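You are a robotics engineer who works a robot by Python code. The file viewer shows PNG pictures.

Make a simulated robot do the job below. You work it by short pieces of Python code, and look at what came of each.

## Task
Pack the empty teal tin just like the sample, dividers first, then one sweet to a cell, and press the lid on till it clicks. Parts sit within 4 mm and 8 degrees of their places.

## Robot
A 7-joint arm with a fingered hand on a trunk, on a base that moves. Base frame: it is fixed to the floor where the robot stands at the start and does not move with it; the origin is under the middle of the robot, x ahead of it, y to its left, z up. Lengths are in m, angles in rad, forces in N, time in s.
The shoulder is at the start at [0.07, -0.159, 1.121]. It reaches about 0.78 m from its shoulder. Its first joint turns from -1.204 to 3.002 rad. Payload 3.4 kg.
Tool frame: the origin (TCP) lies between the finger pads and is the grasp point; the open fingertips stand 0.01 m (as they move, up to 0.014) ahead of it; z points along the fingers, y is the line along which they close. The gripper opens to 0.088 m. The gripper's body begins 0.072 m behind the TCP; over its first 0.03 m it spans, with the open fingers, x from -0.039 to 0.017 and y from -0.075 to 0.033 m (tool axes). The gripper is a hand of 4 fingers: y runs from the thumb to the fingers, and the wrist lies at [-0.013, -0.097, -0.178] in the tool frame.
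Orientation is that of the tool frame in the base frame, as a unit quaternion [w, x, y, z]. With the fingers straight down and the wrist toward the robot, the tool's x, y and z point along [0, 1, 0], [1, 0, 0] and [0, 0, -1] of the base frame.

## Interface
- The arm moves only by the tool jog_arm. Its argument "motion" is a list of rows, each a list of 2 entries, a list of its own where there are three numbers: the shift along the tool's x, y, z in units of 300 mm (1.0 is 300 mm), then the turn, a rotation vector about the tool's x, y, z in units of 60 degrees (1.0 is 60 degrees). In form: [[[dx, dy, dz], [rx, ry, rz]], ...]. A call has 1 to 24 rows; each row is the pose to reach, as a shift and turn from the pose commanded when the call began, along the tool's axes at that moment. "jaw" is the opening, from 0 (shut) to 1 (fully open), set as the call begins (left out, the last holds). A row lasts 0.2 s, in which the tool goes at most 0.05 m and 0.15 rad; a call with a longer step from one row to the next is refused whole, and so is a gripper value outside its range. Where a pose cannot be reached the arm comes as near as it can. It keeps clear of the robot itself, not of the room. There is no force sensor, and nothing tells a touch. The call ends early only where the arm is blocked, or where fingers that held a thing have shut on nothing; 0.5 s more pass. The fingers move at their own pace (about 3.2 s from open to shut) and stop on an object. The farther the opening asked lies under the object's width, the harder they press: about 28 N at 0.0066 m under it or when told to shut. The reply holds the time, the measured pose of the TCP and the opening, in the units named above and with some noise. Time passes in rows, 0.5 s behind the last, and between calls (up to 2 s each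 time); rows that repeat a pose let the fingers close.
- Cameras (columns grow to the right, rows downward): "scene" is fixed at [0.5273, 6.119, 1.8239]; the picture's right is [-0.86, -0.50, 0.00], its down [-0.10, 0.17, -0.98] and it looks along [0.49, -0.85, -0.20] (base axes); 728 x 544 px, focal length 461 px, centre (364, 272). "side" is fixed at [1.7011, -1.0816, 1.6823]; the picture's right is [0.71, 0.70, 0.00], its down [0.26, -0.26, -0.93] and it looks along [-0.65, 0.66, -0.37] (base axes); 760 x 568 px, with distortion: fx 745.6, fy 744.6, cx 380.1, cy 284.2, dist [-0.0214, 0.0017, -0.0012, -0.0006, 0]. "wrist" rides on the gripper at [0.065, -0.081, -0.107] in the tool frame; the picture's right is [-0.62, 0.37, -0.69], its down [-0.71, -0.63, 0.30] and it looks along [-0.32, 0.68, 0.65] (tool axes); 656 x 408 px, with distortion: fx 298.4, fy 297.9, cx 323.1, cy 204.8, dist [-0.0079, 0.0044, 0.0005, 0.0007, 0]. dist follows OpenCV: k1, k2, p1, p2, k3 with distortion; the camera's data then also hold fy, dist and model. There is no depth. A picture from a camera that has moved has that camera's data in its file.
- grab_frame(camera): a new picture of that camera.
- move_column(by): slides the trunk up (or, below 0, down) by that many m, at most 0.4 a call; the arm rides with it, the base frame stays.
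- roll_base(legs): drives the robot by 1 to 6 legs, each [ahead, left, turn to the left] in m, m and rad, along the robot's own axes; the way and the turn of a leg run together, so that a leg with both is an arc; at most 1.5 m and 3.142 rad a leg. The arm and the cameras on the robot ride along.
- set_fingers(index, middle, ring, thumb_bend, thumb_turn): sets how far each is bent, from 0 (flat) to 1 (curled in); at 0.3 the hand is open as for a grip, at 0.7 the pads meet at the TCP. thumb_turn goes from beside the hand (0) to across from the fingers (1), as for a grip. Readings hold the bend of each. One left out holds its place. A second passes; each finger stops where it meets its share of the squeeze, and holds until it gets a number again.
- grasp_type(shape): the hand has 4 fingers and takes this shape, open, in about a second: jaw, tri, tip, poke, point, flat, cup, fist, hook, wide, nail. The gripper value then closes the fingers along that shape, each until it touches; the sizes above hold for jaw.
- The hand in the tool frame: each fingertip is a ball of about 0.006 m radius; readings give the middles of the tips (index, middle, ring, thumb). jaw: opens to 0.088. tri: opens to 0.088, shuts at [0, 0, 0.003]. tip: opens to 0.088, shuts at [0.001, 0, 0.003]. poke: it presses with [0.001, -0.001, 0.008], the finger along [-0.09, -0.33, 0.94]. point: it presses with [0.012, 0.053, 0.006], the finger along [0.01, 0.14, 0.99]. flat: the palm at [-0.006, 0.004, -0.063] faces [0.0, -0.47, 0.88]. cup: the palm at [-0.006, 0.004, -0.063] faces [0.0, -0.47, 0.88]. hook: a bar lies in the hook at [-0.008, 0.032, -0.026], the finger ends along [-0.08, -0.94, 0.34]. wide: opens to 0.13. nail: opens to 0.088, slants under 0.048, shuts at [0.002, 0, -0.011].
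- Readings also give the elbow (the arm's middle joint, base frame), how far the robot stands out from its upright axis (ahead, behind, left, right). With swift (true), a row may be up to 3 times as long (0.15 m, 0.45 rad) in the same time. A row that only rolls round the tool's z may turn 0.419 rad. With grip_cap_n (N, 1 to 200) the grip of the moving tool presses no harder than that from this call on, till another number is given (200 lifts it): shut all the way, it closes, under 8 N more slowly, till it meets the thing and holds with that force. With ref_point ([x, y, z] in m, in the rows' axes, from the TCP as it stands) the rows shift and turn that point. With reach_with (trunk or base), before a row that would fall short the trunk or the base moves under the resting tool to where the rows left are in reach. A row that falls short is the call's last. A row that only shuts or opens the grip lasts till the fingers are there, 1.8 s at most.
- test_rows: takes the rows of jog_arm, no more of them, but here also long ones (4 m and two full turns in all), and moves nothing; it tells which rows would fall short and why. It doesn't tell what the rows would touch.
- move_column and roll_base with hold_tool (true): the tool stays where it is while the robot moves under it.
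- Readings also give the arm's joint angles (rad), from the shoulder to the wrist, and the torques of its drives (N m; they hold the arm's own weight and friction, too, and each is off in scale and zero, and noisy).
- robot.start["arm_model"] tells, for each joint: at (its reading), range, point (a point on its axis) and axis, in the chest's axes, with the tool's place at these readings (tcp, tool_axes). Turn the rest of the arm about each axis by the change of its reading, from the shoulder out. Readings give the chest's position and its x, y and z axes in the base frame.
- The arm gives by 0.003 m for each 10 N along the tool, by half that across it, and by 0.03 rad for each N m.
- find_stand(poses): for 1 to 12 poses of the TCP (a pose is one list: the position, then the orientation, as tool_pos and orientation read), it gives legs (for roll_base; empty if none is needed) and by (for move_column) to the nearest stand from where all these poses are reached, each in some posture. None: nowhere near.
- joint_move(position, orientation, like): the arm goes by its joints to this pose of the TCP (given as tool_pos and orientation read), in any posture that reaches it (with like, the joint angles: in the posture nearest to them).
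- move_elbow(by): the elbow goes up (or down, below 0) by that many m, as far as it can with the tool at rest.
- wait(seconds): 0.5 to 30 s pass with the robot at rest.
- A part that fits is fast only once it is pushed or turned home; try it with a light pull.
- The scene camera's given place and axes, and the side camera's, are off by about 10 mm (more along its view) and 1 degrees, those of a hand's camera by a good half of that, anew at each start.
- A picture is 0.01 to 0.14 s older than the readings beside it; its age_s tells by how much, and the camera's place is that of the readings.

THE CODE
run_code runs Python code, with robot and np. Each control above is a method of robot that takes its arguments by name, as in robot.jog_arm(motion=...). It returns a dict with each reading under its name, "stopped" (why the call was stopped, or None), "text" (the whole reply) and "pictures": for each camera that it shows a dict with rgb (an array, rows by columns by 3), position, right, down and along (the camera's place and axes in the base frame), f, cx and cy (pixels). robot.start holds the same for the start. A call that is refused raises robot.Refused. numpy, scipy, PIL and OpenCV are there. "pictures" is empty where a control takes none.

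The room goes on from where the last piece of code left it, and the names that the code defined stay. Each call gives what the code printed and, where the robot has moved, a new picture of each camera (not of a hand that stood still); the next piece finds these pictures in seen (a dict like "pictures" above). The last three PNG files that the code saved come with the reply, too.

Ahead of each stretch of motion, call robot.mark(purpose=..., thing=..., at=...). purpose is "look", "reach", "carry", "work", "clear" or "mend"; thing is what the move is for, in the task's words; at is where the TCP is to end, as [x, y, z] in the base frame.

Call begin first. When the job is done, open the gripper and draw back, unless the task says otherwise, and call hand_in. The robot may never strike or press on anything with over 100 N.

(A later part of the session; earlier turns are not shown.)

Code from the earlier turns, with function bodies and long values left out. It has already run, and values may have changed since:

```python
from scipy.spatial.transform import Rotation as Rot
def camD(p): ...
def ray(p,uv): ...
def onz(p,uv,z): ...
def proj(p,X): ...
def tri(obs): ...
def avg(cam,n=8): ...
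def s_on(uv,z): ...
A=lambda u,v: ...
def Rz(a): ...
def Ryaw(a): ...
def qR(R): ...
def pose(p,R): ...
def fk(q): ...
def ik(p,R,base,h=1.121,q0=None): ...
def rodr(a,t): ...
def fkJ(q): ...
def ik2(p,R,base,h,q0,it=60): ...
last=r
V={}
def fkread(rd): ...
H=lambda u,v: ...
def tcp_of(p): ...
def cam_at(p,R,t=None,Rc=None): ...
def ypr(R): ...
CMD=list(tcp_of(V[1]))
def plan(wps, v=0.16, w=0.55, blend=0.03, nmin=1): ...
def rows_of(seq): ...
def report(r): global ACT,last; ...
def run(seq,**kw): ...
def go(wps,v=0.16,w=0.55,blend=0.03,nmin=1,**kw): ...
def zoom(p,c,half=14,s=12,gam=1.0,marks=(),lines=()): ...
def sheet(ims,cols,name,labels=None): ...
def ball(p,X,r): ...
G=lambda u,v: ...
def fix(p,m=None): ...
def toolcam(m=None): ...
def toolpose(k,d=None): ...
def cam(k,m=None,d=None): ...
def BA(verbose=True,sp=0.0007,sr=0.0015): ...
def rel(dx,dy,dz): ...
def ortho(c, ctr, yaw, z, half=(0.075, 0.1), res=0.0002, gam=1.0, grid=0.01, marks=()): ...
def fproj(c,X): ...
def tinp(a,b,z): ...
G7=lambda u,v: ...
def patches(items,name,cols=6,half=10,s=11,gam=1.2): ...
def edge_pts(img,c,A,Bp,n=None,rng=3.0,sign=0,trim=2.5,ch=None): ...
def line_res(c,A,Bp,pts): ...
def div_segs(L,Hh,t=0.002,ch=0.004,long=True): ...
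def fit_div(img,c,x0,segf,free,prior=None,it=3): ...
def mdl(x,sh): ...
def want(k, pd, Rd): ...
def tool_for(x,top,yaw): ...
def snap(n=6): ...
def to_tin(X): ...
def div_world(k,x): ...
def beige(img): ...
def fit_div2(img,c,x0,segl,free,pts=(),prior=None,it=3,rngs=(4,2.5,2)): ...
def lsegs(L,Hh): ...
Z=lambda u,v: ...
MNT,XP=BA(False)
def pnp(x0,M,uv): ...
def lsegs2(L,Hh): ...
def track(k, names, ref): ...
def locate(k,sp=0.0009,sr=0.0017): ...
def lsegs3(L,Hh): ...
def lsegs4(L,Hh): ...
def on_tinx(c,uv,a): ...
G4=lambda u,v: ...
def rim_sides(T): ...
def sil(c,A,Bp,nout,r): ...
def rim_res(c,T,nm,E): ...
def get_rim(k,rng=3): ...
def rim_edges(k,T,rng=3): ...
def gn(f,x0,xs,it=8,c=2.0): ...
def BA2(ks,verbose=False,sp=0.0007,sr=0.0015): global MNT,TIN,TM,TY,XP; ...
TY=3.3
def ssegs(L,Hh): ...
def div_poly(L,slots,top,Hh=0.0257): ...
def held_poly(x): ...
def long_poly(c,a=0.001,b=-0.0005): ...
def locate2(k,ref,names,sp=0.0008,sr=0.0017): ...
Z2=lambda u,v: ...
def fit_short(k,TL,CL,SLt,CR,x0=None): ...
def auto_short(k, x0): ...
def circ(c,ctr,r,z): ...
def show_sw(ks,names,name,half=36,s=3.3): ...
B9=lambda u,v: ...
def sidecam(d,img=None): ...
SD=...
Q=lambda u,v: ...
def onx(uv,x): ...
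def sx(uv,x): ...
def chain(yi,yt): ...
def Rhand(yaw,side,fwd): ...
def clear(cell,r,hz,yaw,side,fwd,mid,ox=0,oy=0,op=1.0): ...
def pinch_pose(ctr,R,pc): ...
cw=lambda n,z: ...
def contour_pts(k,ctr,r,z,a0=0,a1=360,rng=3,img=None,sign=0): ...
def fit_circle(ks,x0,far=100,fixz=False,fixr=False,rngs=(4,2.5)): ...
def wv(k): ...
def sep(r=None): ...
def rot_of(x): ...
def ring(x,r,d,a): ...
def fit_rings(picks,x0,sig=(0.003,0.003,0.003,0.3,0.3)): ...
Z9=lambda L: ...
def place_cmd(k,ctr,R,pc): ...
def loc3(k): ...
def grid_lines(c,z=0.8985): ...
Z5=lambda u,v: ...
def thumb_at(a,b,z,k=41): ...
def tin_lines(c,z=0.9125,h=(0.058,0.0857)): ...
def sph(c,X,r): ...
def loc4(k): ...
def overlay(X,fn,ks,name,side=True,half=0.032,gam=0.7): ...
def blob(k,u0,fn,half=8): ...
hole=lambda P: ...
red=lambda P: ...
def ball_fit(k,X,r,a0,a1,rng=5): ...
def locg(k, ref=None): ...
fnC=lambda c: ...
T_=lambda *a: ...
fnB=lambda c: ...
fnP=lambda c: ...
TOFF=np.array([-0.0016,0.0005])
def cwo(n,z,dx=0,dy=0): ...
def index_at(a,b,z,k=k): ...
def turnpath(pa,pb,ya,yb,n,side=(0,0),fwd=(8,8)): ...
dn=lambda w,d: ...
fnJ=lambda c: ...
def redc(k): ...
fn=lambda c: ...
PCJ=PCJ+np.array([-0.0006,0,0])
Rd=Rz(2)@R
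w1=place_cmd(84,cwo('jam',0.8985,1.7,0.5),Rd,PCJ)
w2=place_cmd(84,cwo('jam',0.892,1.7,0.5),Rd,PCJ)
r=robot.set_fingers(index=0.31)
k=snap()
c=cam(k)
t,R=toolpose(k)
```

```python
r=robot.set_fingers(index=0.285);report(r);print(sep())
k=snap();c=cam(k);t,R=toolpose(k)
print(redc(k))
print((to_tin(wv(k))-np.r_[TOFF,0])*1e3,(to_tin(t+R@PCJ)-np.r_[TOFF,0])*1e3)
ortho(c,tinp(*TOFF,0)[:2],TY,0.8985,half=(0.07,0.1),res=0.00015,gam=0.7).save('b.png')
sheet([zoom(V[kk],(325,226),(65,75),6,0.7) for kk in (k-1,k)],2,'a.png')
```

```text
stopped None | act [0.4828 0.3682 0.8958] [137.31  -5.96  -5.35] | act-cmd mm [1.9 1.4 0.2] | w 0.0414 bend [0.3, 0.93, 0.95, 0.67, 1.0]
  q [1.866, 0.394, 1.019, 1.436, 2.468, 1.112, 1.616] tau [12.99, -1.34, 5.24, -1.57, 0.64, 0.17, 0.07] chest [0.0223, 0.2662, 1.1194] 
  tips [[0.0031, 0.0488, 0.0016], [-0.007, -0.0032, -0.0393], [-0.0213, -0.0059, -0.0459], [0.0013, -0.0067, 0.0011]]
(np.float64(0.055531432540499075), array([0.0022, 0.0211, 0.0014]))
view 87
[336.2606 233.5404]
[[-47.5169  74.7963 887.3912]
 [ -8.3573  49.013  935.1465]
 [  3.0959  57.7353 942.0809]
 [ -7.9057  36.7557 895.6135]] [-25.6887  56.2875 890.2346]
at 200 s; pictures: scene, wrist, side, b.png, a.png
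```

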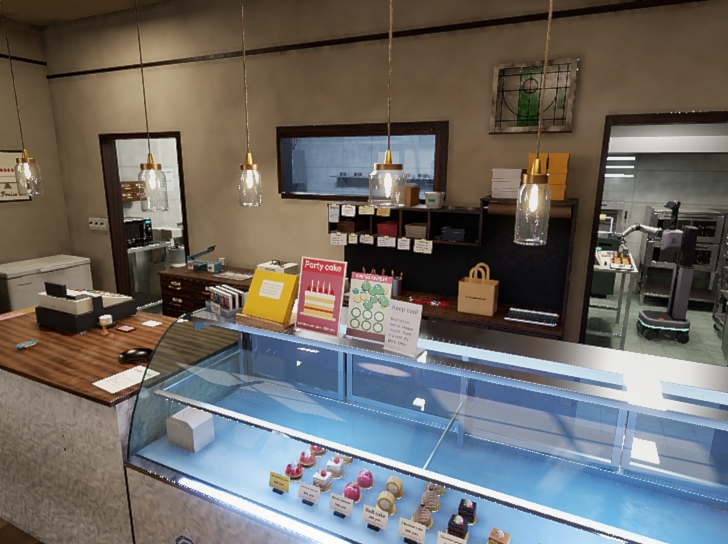

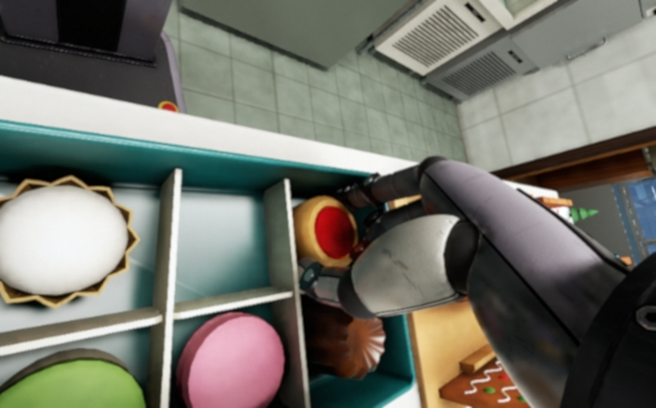

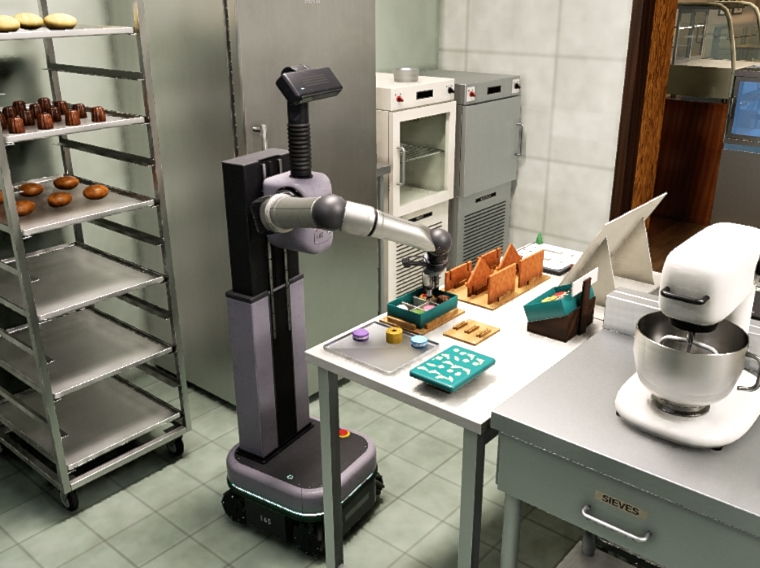

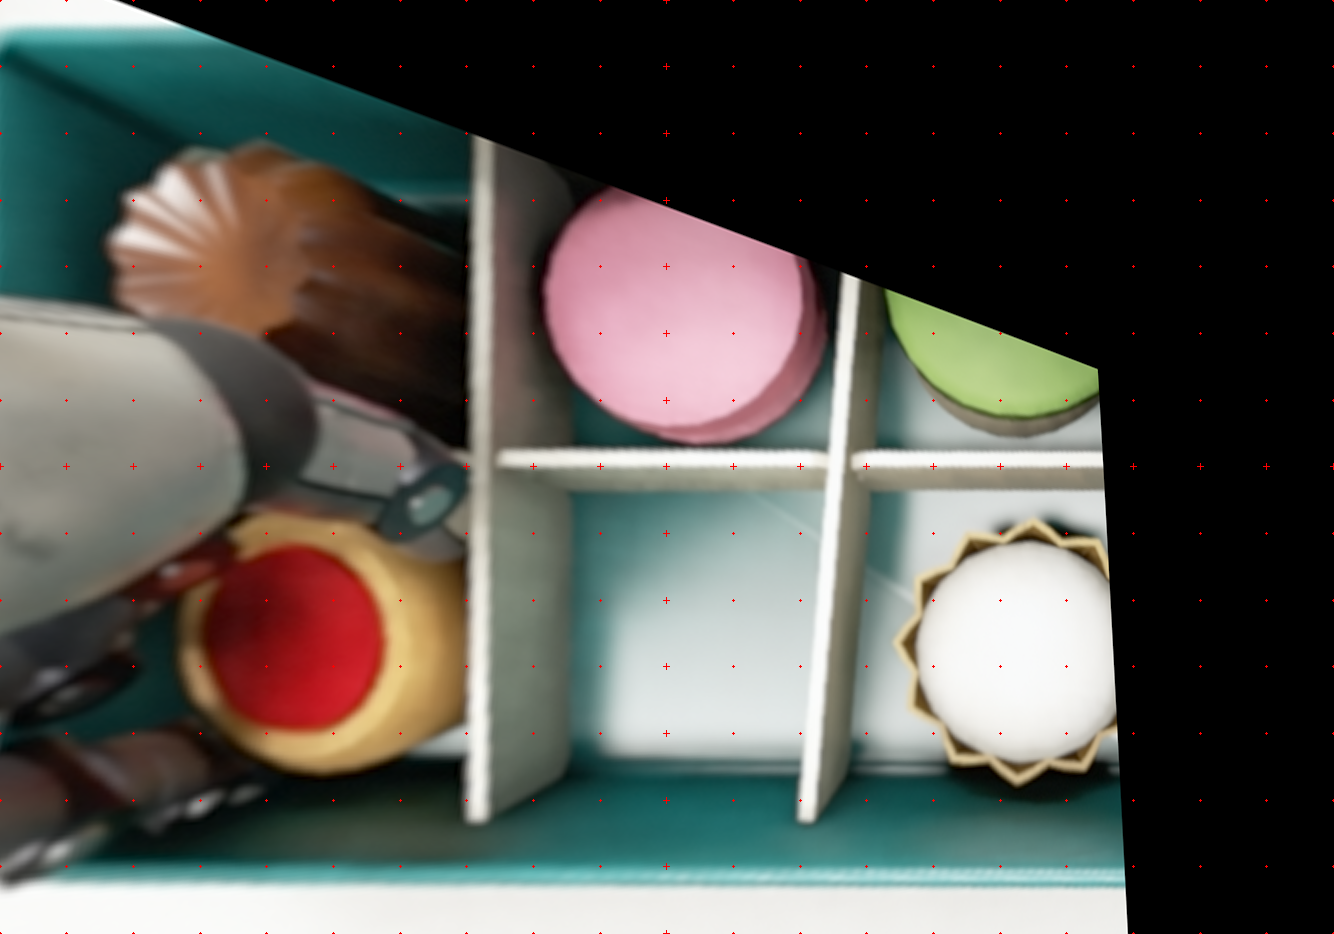

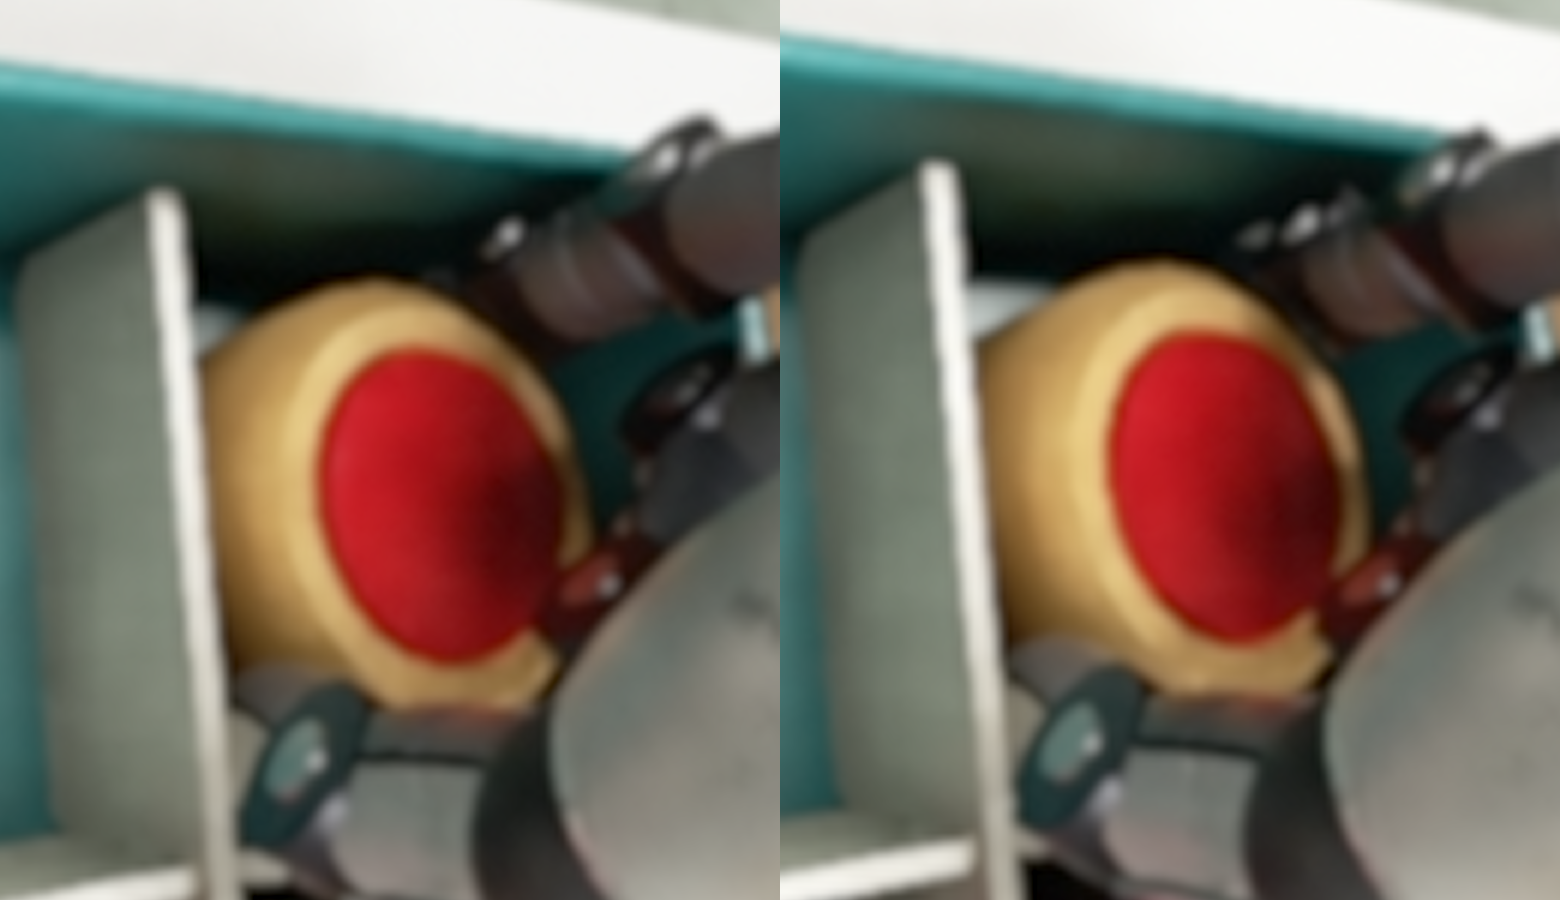

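```python
r=robot.set_fingers(thumb_bend=0.655);report(r);print(sep())
k=snap();c=cam(k);t,R=toolpose(k)
print(redc(k))
print((to_tin(wv(k))-np.r_[TOFF,0])*1e3,(to_tin(t+R@PCJ)-np.r_[TOFF,0])*1e3)
ortho(c,tinp(*TOFF,0)[:2],TY,0.8985,half=(0.07,0.1),res=0.00015,gam=0.7).save('b.png')
sheet([zoom(V[kk],(325,226),(65,75),6,0.7) for kk in (k-1,k)],2,'a.png')
```

```text
stopped None | act [0.4816 0.3677 0.8977] [137.17  -6.    -5.32] | act-cmd mm [0.7 0.9 2.2] | w 0.0393 bend [0.32, 0.93, 0.95, 0.7, 1.0]
  q [1.868, 0.396, 1.019, 1.44, 2.468, 1.11, 1.62] tau [12.44, -1.37, 5.04, -1.91, 0.51, 0.32, -0.09] chest [0.0218, 0.2662, 1.1194] 
  tips [[0.0036, 0.0474, 0.003], [-0.007, -0.0032, -0.0393], [-0.0213, -0.0059, -0.0459], [-0.001, -0.0073, 0.0019]]
(np.float64(0.05490409820769302), array([0.0013, 0.02  , 0.0024]))
view 88
[329.0594 232.4095]
[[-47.9794  72.9846 888.1563]
 [ -9.6749  48.5529 937.1244]
 [  1.7921  57.2426 944.0768]
 [ -7.0698  37.4212 896.8807]] [-26.9437  55.9021 892.2006]
at 201 s; pictures: scene, wrist, side, b.png, a.png
```

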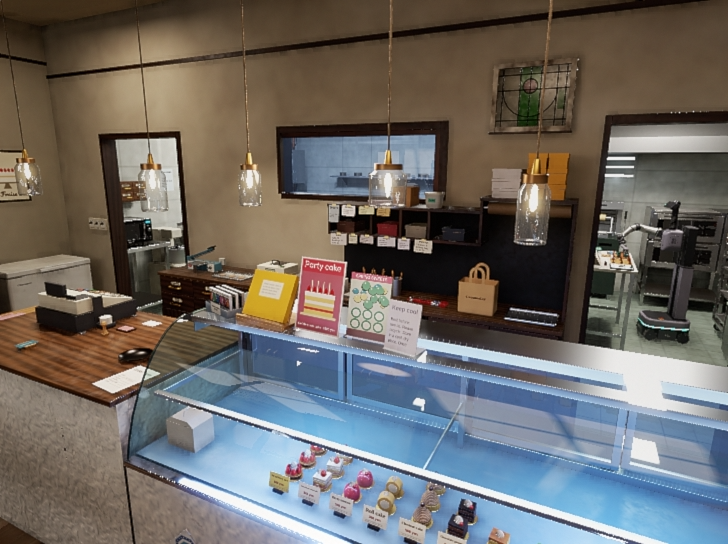

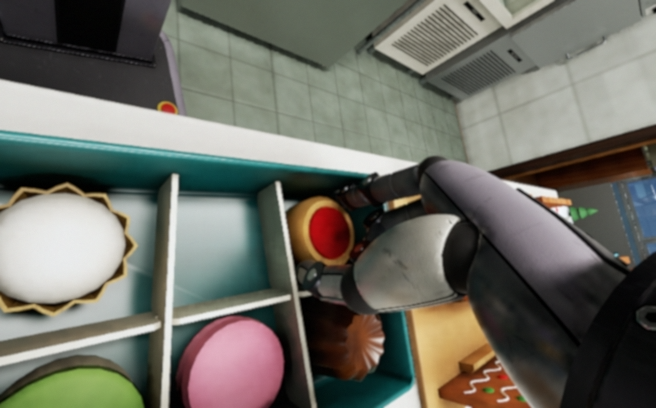

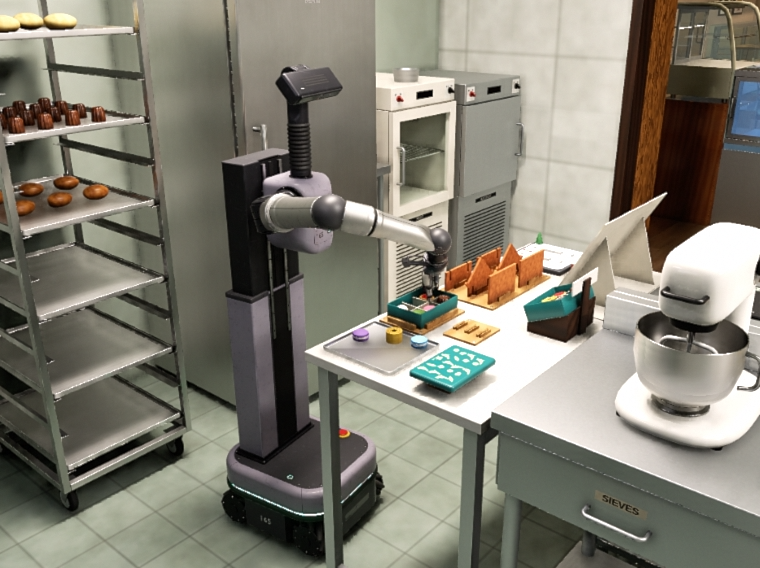

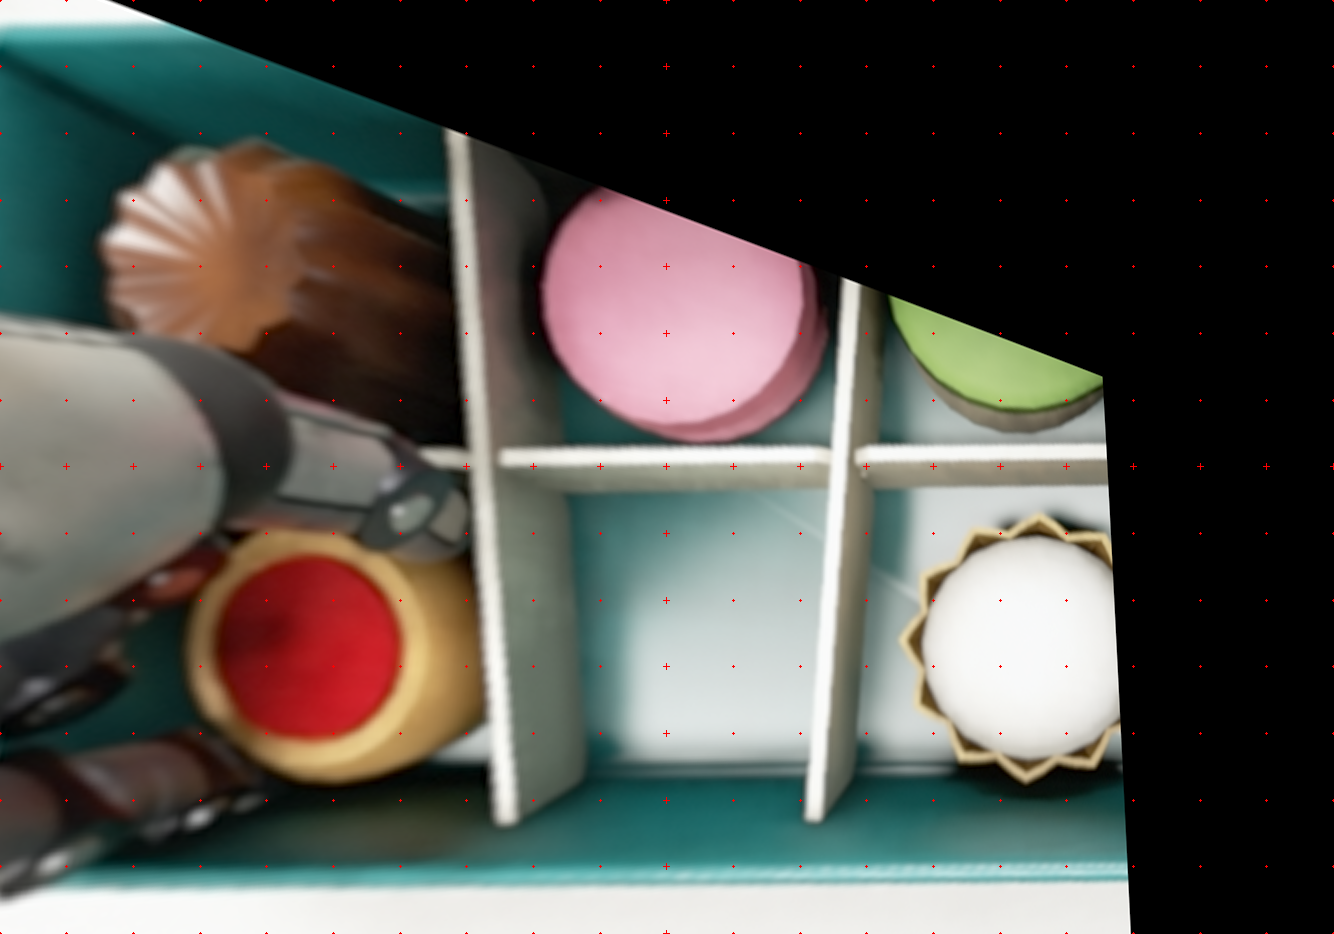

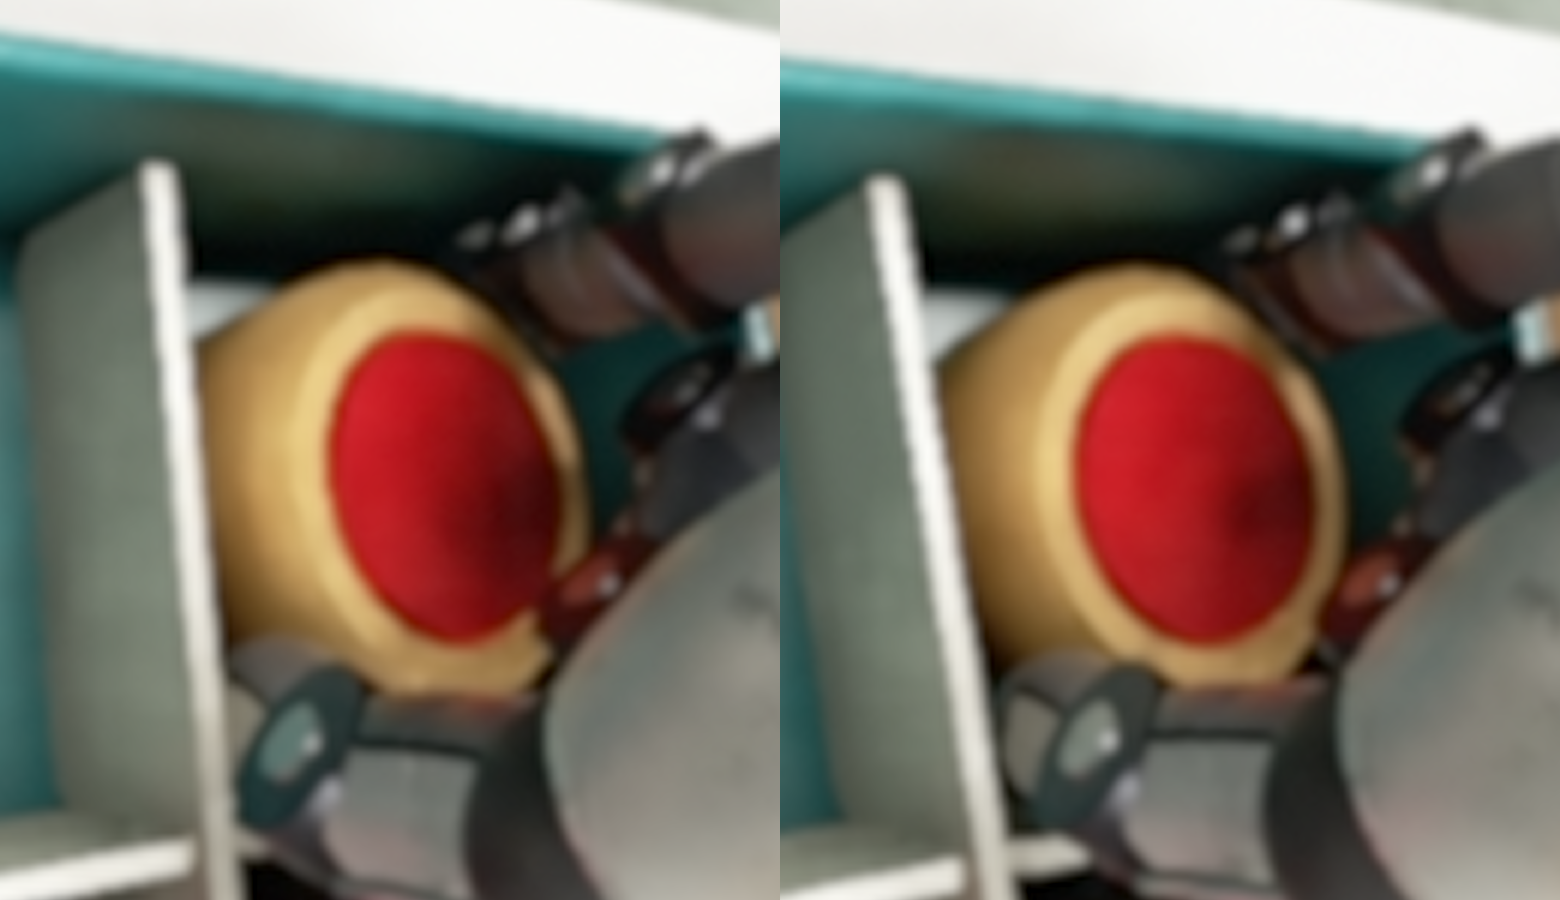

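```python
p0,Rc=CMD[0].copy(),CMD[1].copy()
run([(p0+T_(0,0.3,h),Rc) for h in (1.5,3.5,6,9,13,18,25,32,38,41)]);print(sep())
k=snap();c=cam(k);t,R=toolpose(k)
print((to_tin(wv(k))-np.r_[TOFF,0])*1e3)
ortho(c,tinp(*TOFF,0)[:2],TY,0.8985,half=(0.07,0.1),res=0.00015,gam=0.7).save('b.png')
S=avg('side',8);cs=sidecam(SD,S)
zoom(cs,proj(cs,tinp(0,0,0.9)),(42,26),16,0.8,lines=tin_lines(cs)).save('c.png')
```

```text
stopped None | act [0.4803 0.3696 0.94  ] [137.57  -5.95  -5.32] | act-cmd mm [-0.5  2.5  3.4] | w 0.045 bend [0.32, 0.93, 0.95, 0.66, 1.0]
  q [1.941, 0.405, 1.052, 1.442, 2.501, 1.185, 1.648] tau [13.33, -0.41, 4.96, -2.72, 0.34, 0.09, 0.03] chest [0.0217, 0.2662, 1.1214] 
  tips [[0.0052, 0.0483, 0.002], [-0.007, -0.0032, -0.0393], [-0.0213, -0.0059, -0.0459], [-0.0004, -0.0116, 0.0022]]
(np.float64(0.060161532560266455), array([0.0024, 0.0184, 0.0021]))
view 89
[[-51.1802  74.3003 931.2977]
 [-10.7655  50.5533 979.3551]
 [  0.6527  59.3262 986.2834]
 [ -5.5602  35.9287 939.4126]]
at 204 s; pictures: scene, wrist, side, b.png, c.png
```

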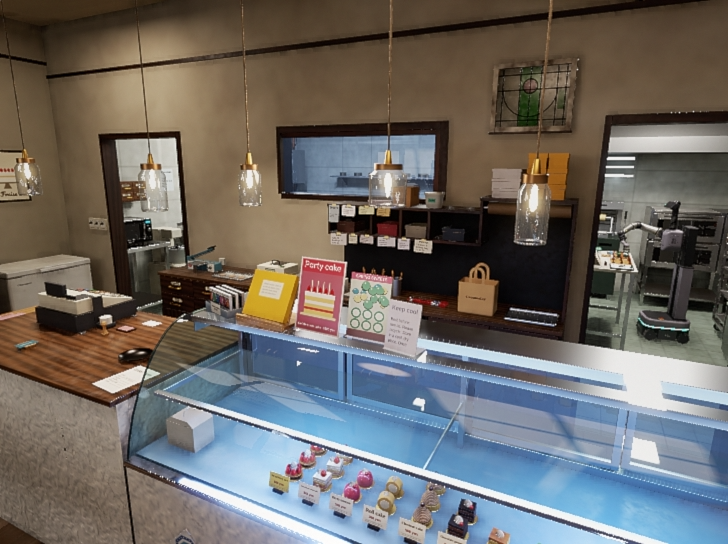

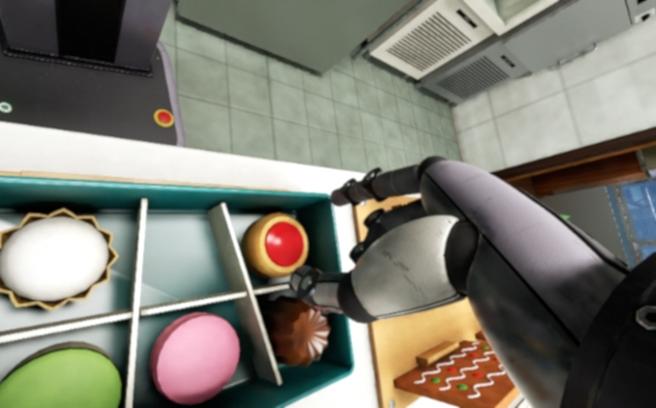

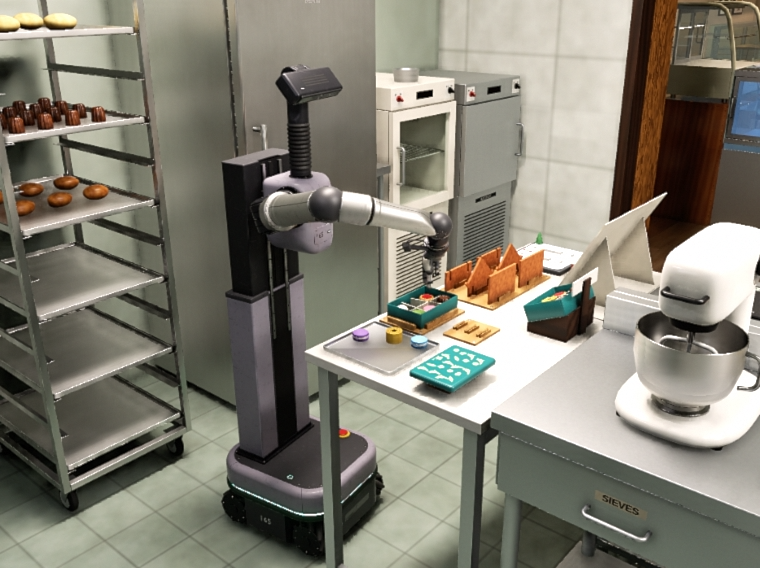

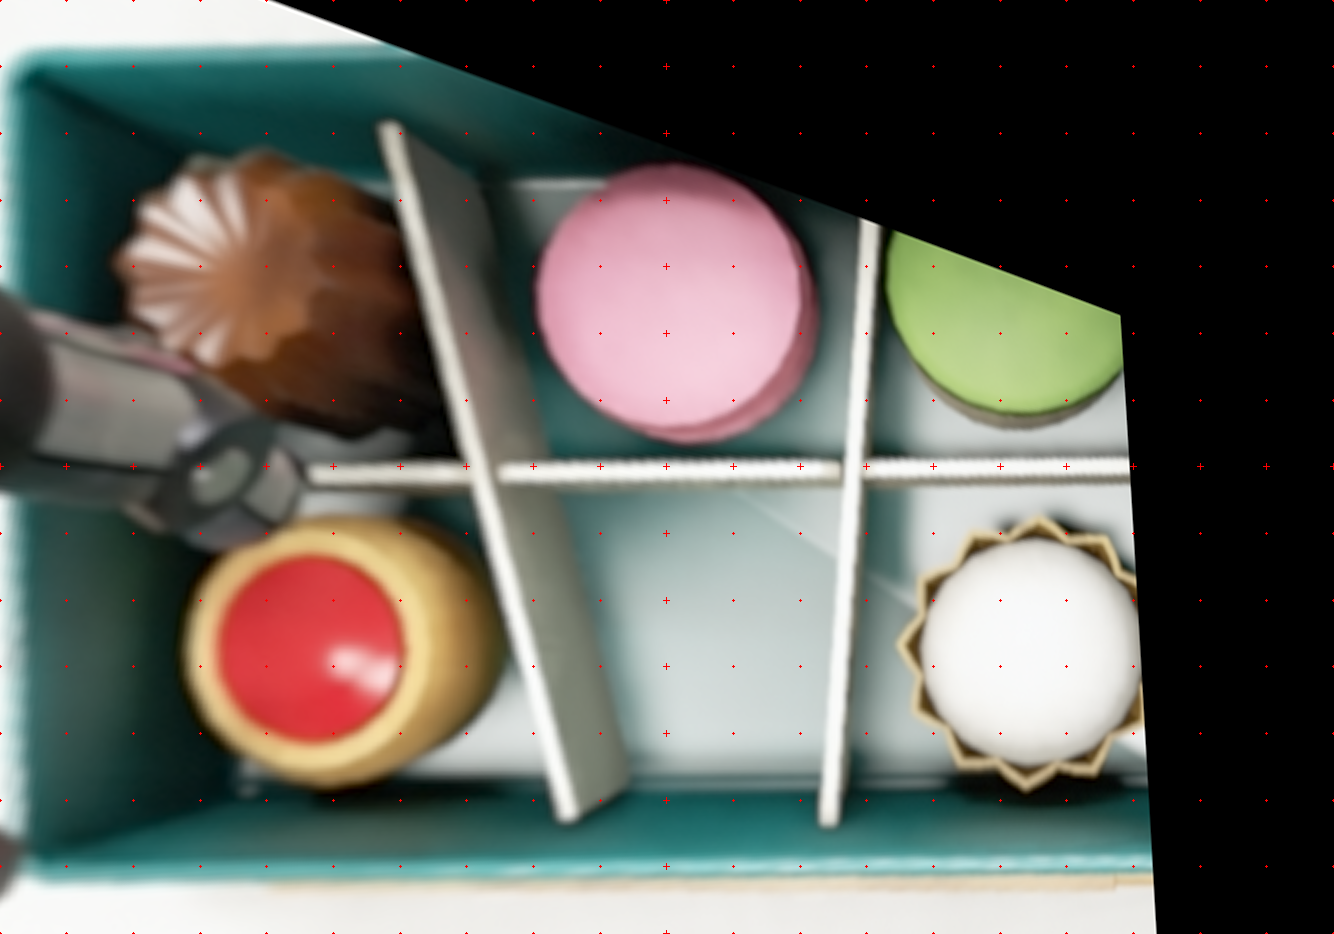

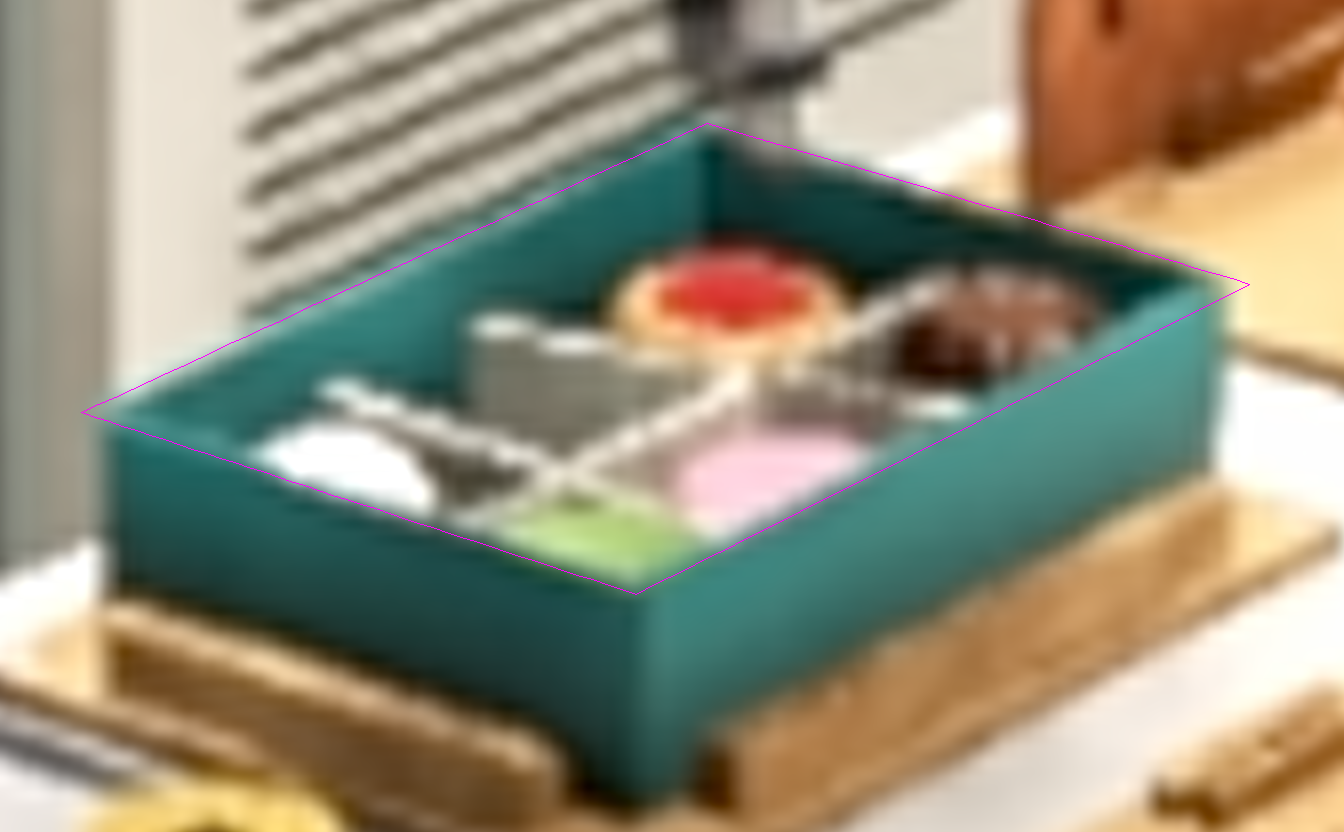

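```python
ix=np.array(last['fingertips'][0]);Rt=toolpose(89)[1]@Rot.from_euler('x',8,degrees=True).as_matrix()
def index_at(a,b,z,k=89): return place_cmd(k,tinp(a/1e3+TOFF[0],b/1e3+TOFF[1],z),Rt,ix)
w1=index_at(-40,4,0.926);w2=index_at(-40,4,0.895);w3=index_at(-40,21.0,0.895)
robot.mark(purpose='mend',thing='short divider',at=list(map(float,w3[0])))
seq=plan([w1,w2],v=0.09,blend=0.008)
sv=[CMD[0].copy(),CMD[1].copy()]
CMD[0],CMD[1]=w2
seq+=plan([w3],v=0.018,blend=0.002)
CMD[0],CMD[1]=sv
tt=robot.test_rows(motion=rows_of(seq))['text'];print(tt)
if tt.startswith('every'): r=run(seq)
k=snap();c=cam(k)
print((to_tin(wv(k))-np.r_[TOFF,0])*1e3)
ortho(c,tinp(*TOFF,0)[:2],TY,0.8985,half=(0.07,0.1),res=0.00015,gam=0.7).save('b.png')
```

```text
every row is in reach
fingertips at the last pose, as now bent (base frame): [[0.456, 0.345, 0.892], [0.493, 0.328, 0.946], [0.503, 0.337, 0.953], [0.503, 0.309, 0.909]]
stopped None | act [0.495  0.316  0.9076] [136.73 -11.54 -10.77] | act-cmd mm [1.1 0.4 0.8] | w 0.0488 bend [0.28, 0.93, 0.95, 0.65, 1.0]
  q [1.972, 0.487, 0.948, 1.552, 2.365, 1.121, 1.649] tau [12.26, -1.28, 5.1, -2.81, 0.31, 0.09, -0.04] chest [0.0218, 0.2661, 1.1214] 
  tips [[0.0048, 0.0507, 0.0012], [-0.007, -0.0032, -0.0393], [-0.0213, -0.0059, -0.0459], [-0.0004, -0.0116, 0.0022]]
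view 90
[[-40.0181  20.9111 892.7495]
 [ -2.8802   0.0735 946.3337]
 [  7.8917   9.5286 953.3983]
 [  5.9337 -18.3836 908.6771]]
at 207 s; pictures: scene, wrist, side, b.png
```

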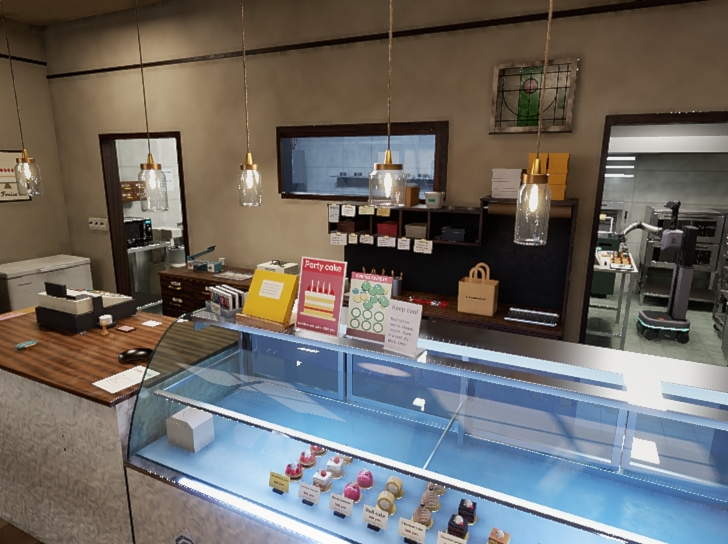

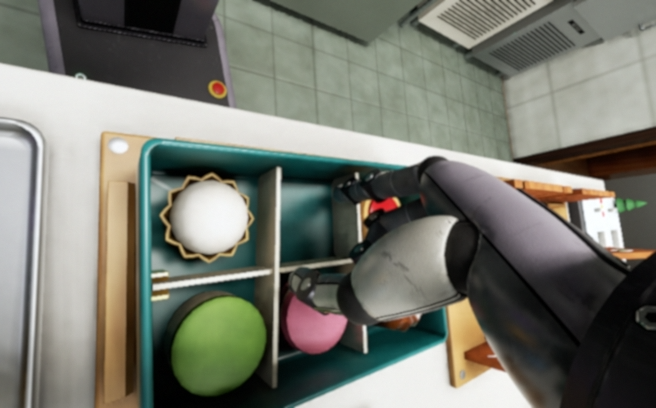

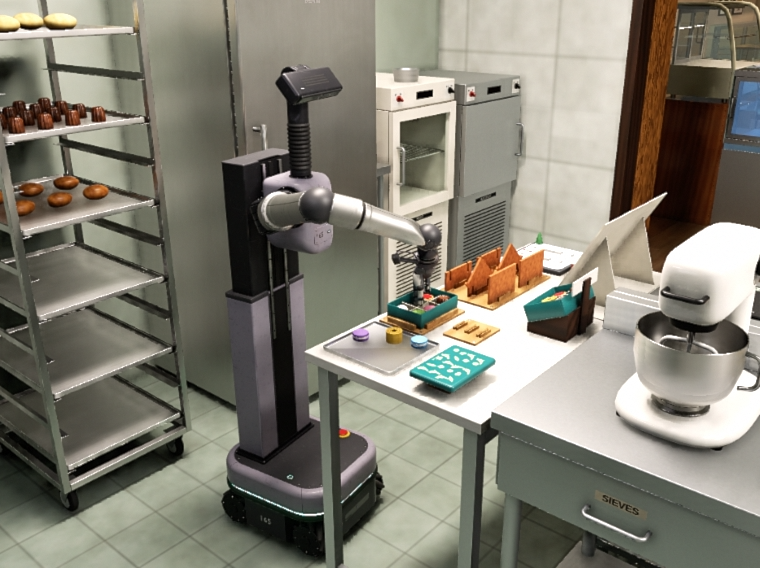

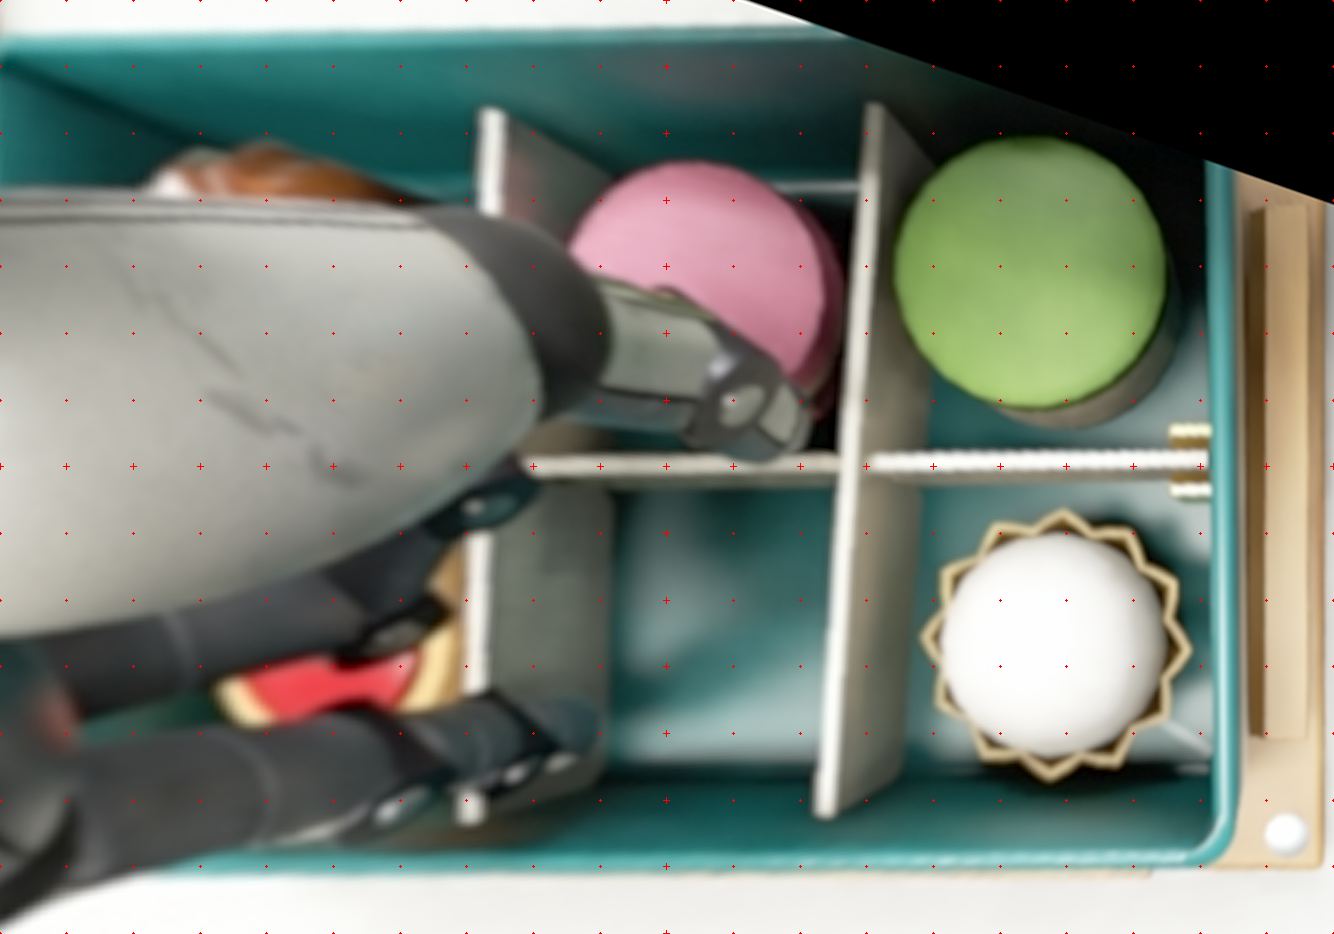

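```python
B=XP['baum'].copy();Rm=Rhand(TY-230,-8,9);pcb=np.array([0.0022,0.0175,0.003])
pre=pinch_pose(np.r_[B[:2],0.910],Rm,pcb)
p0,Rc=CMD[0].copy(),CMD[1].copy()
robot.mark(purpose='reach',thing='ring cake',at=list(map(float,pinch_pose(np.r_[B[:2],0.884],Rm,pcb)[0])))
go([(p0+T_(1,-4,3),Rc),(p0+T_(1,-4,40),Rc),(pre[0]+(0,0.01,0.028),Rm),pre],v=0.11,blend=0.008)
k=snap();c=cam(k);t,R=toolpose(k)
print(wv(k), t+R@pcb)
S=avg('side',8);cs=sidecam(SD,S)
fnM=lambda c:[circ(c,B,0.006,B[2]),circ(c,B,0.021,B[2]),circ(c,B,0.021,0.865)]
zoom(V[k],proj(c,B),(90,85),6,0.8,lines=fnM(c)+[sph(c,wv(k)[0],0.006),sph(c,wv(k)[3],0.006)]).save('a.png')
zoom(cs,proj(cs,B+(0,0,0.01)),26,18,0.8,lines=fnM(cs)+[sph(cs,wv(k)[0],0.006),sph(cs,wv(k)[3],0.006)]).save('c.png')
u=blob(k,proj(c,B),hole,18);print(onz(c,u[None],B[2]))
```

```text
stopped None | act [0.5593 0.1484 0.9158] [132.75  -0.31 -12.03] | act-cmd mm [0.7 0.4 2.5] | w 0.0488 bend [0.28, 0.93, 0.95, 0.65, 1.0]
  q [1.899, 0.7, 0.894, 1.15, 2.447, 1.529, 1.299] tau [12.76, -1.71, 4.14, -2.47, 0.23, 0.18, -0.01] chest [0.0219, 0.2657, 1.1214] 
  tips [[0.0048, 0.0507, 0.0012], [-0.007, -0.0032, -0.0393], [-0.0213, -0.0059, -0.0459], [-0.0004, -0.0116, 0.0022]]
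view 91
[[0.5214 0.1813 0.9074]
 [0.5664 0.159  0.9538]
 [0.5787 0.1679 0.9587]
 [0.5675 0.1399 0.9154]] [0.5458 0.1589 0.9104]
[[0.5453 0.1602 0.8929]]
at 210 s; pictures: scene, wrist, side, a.png, c.png
```

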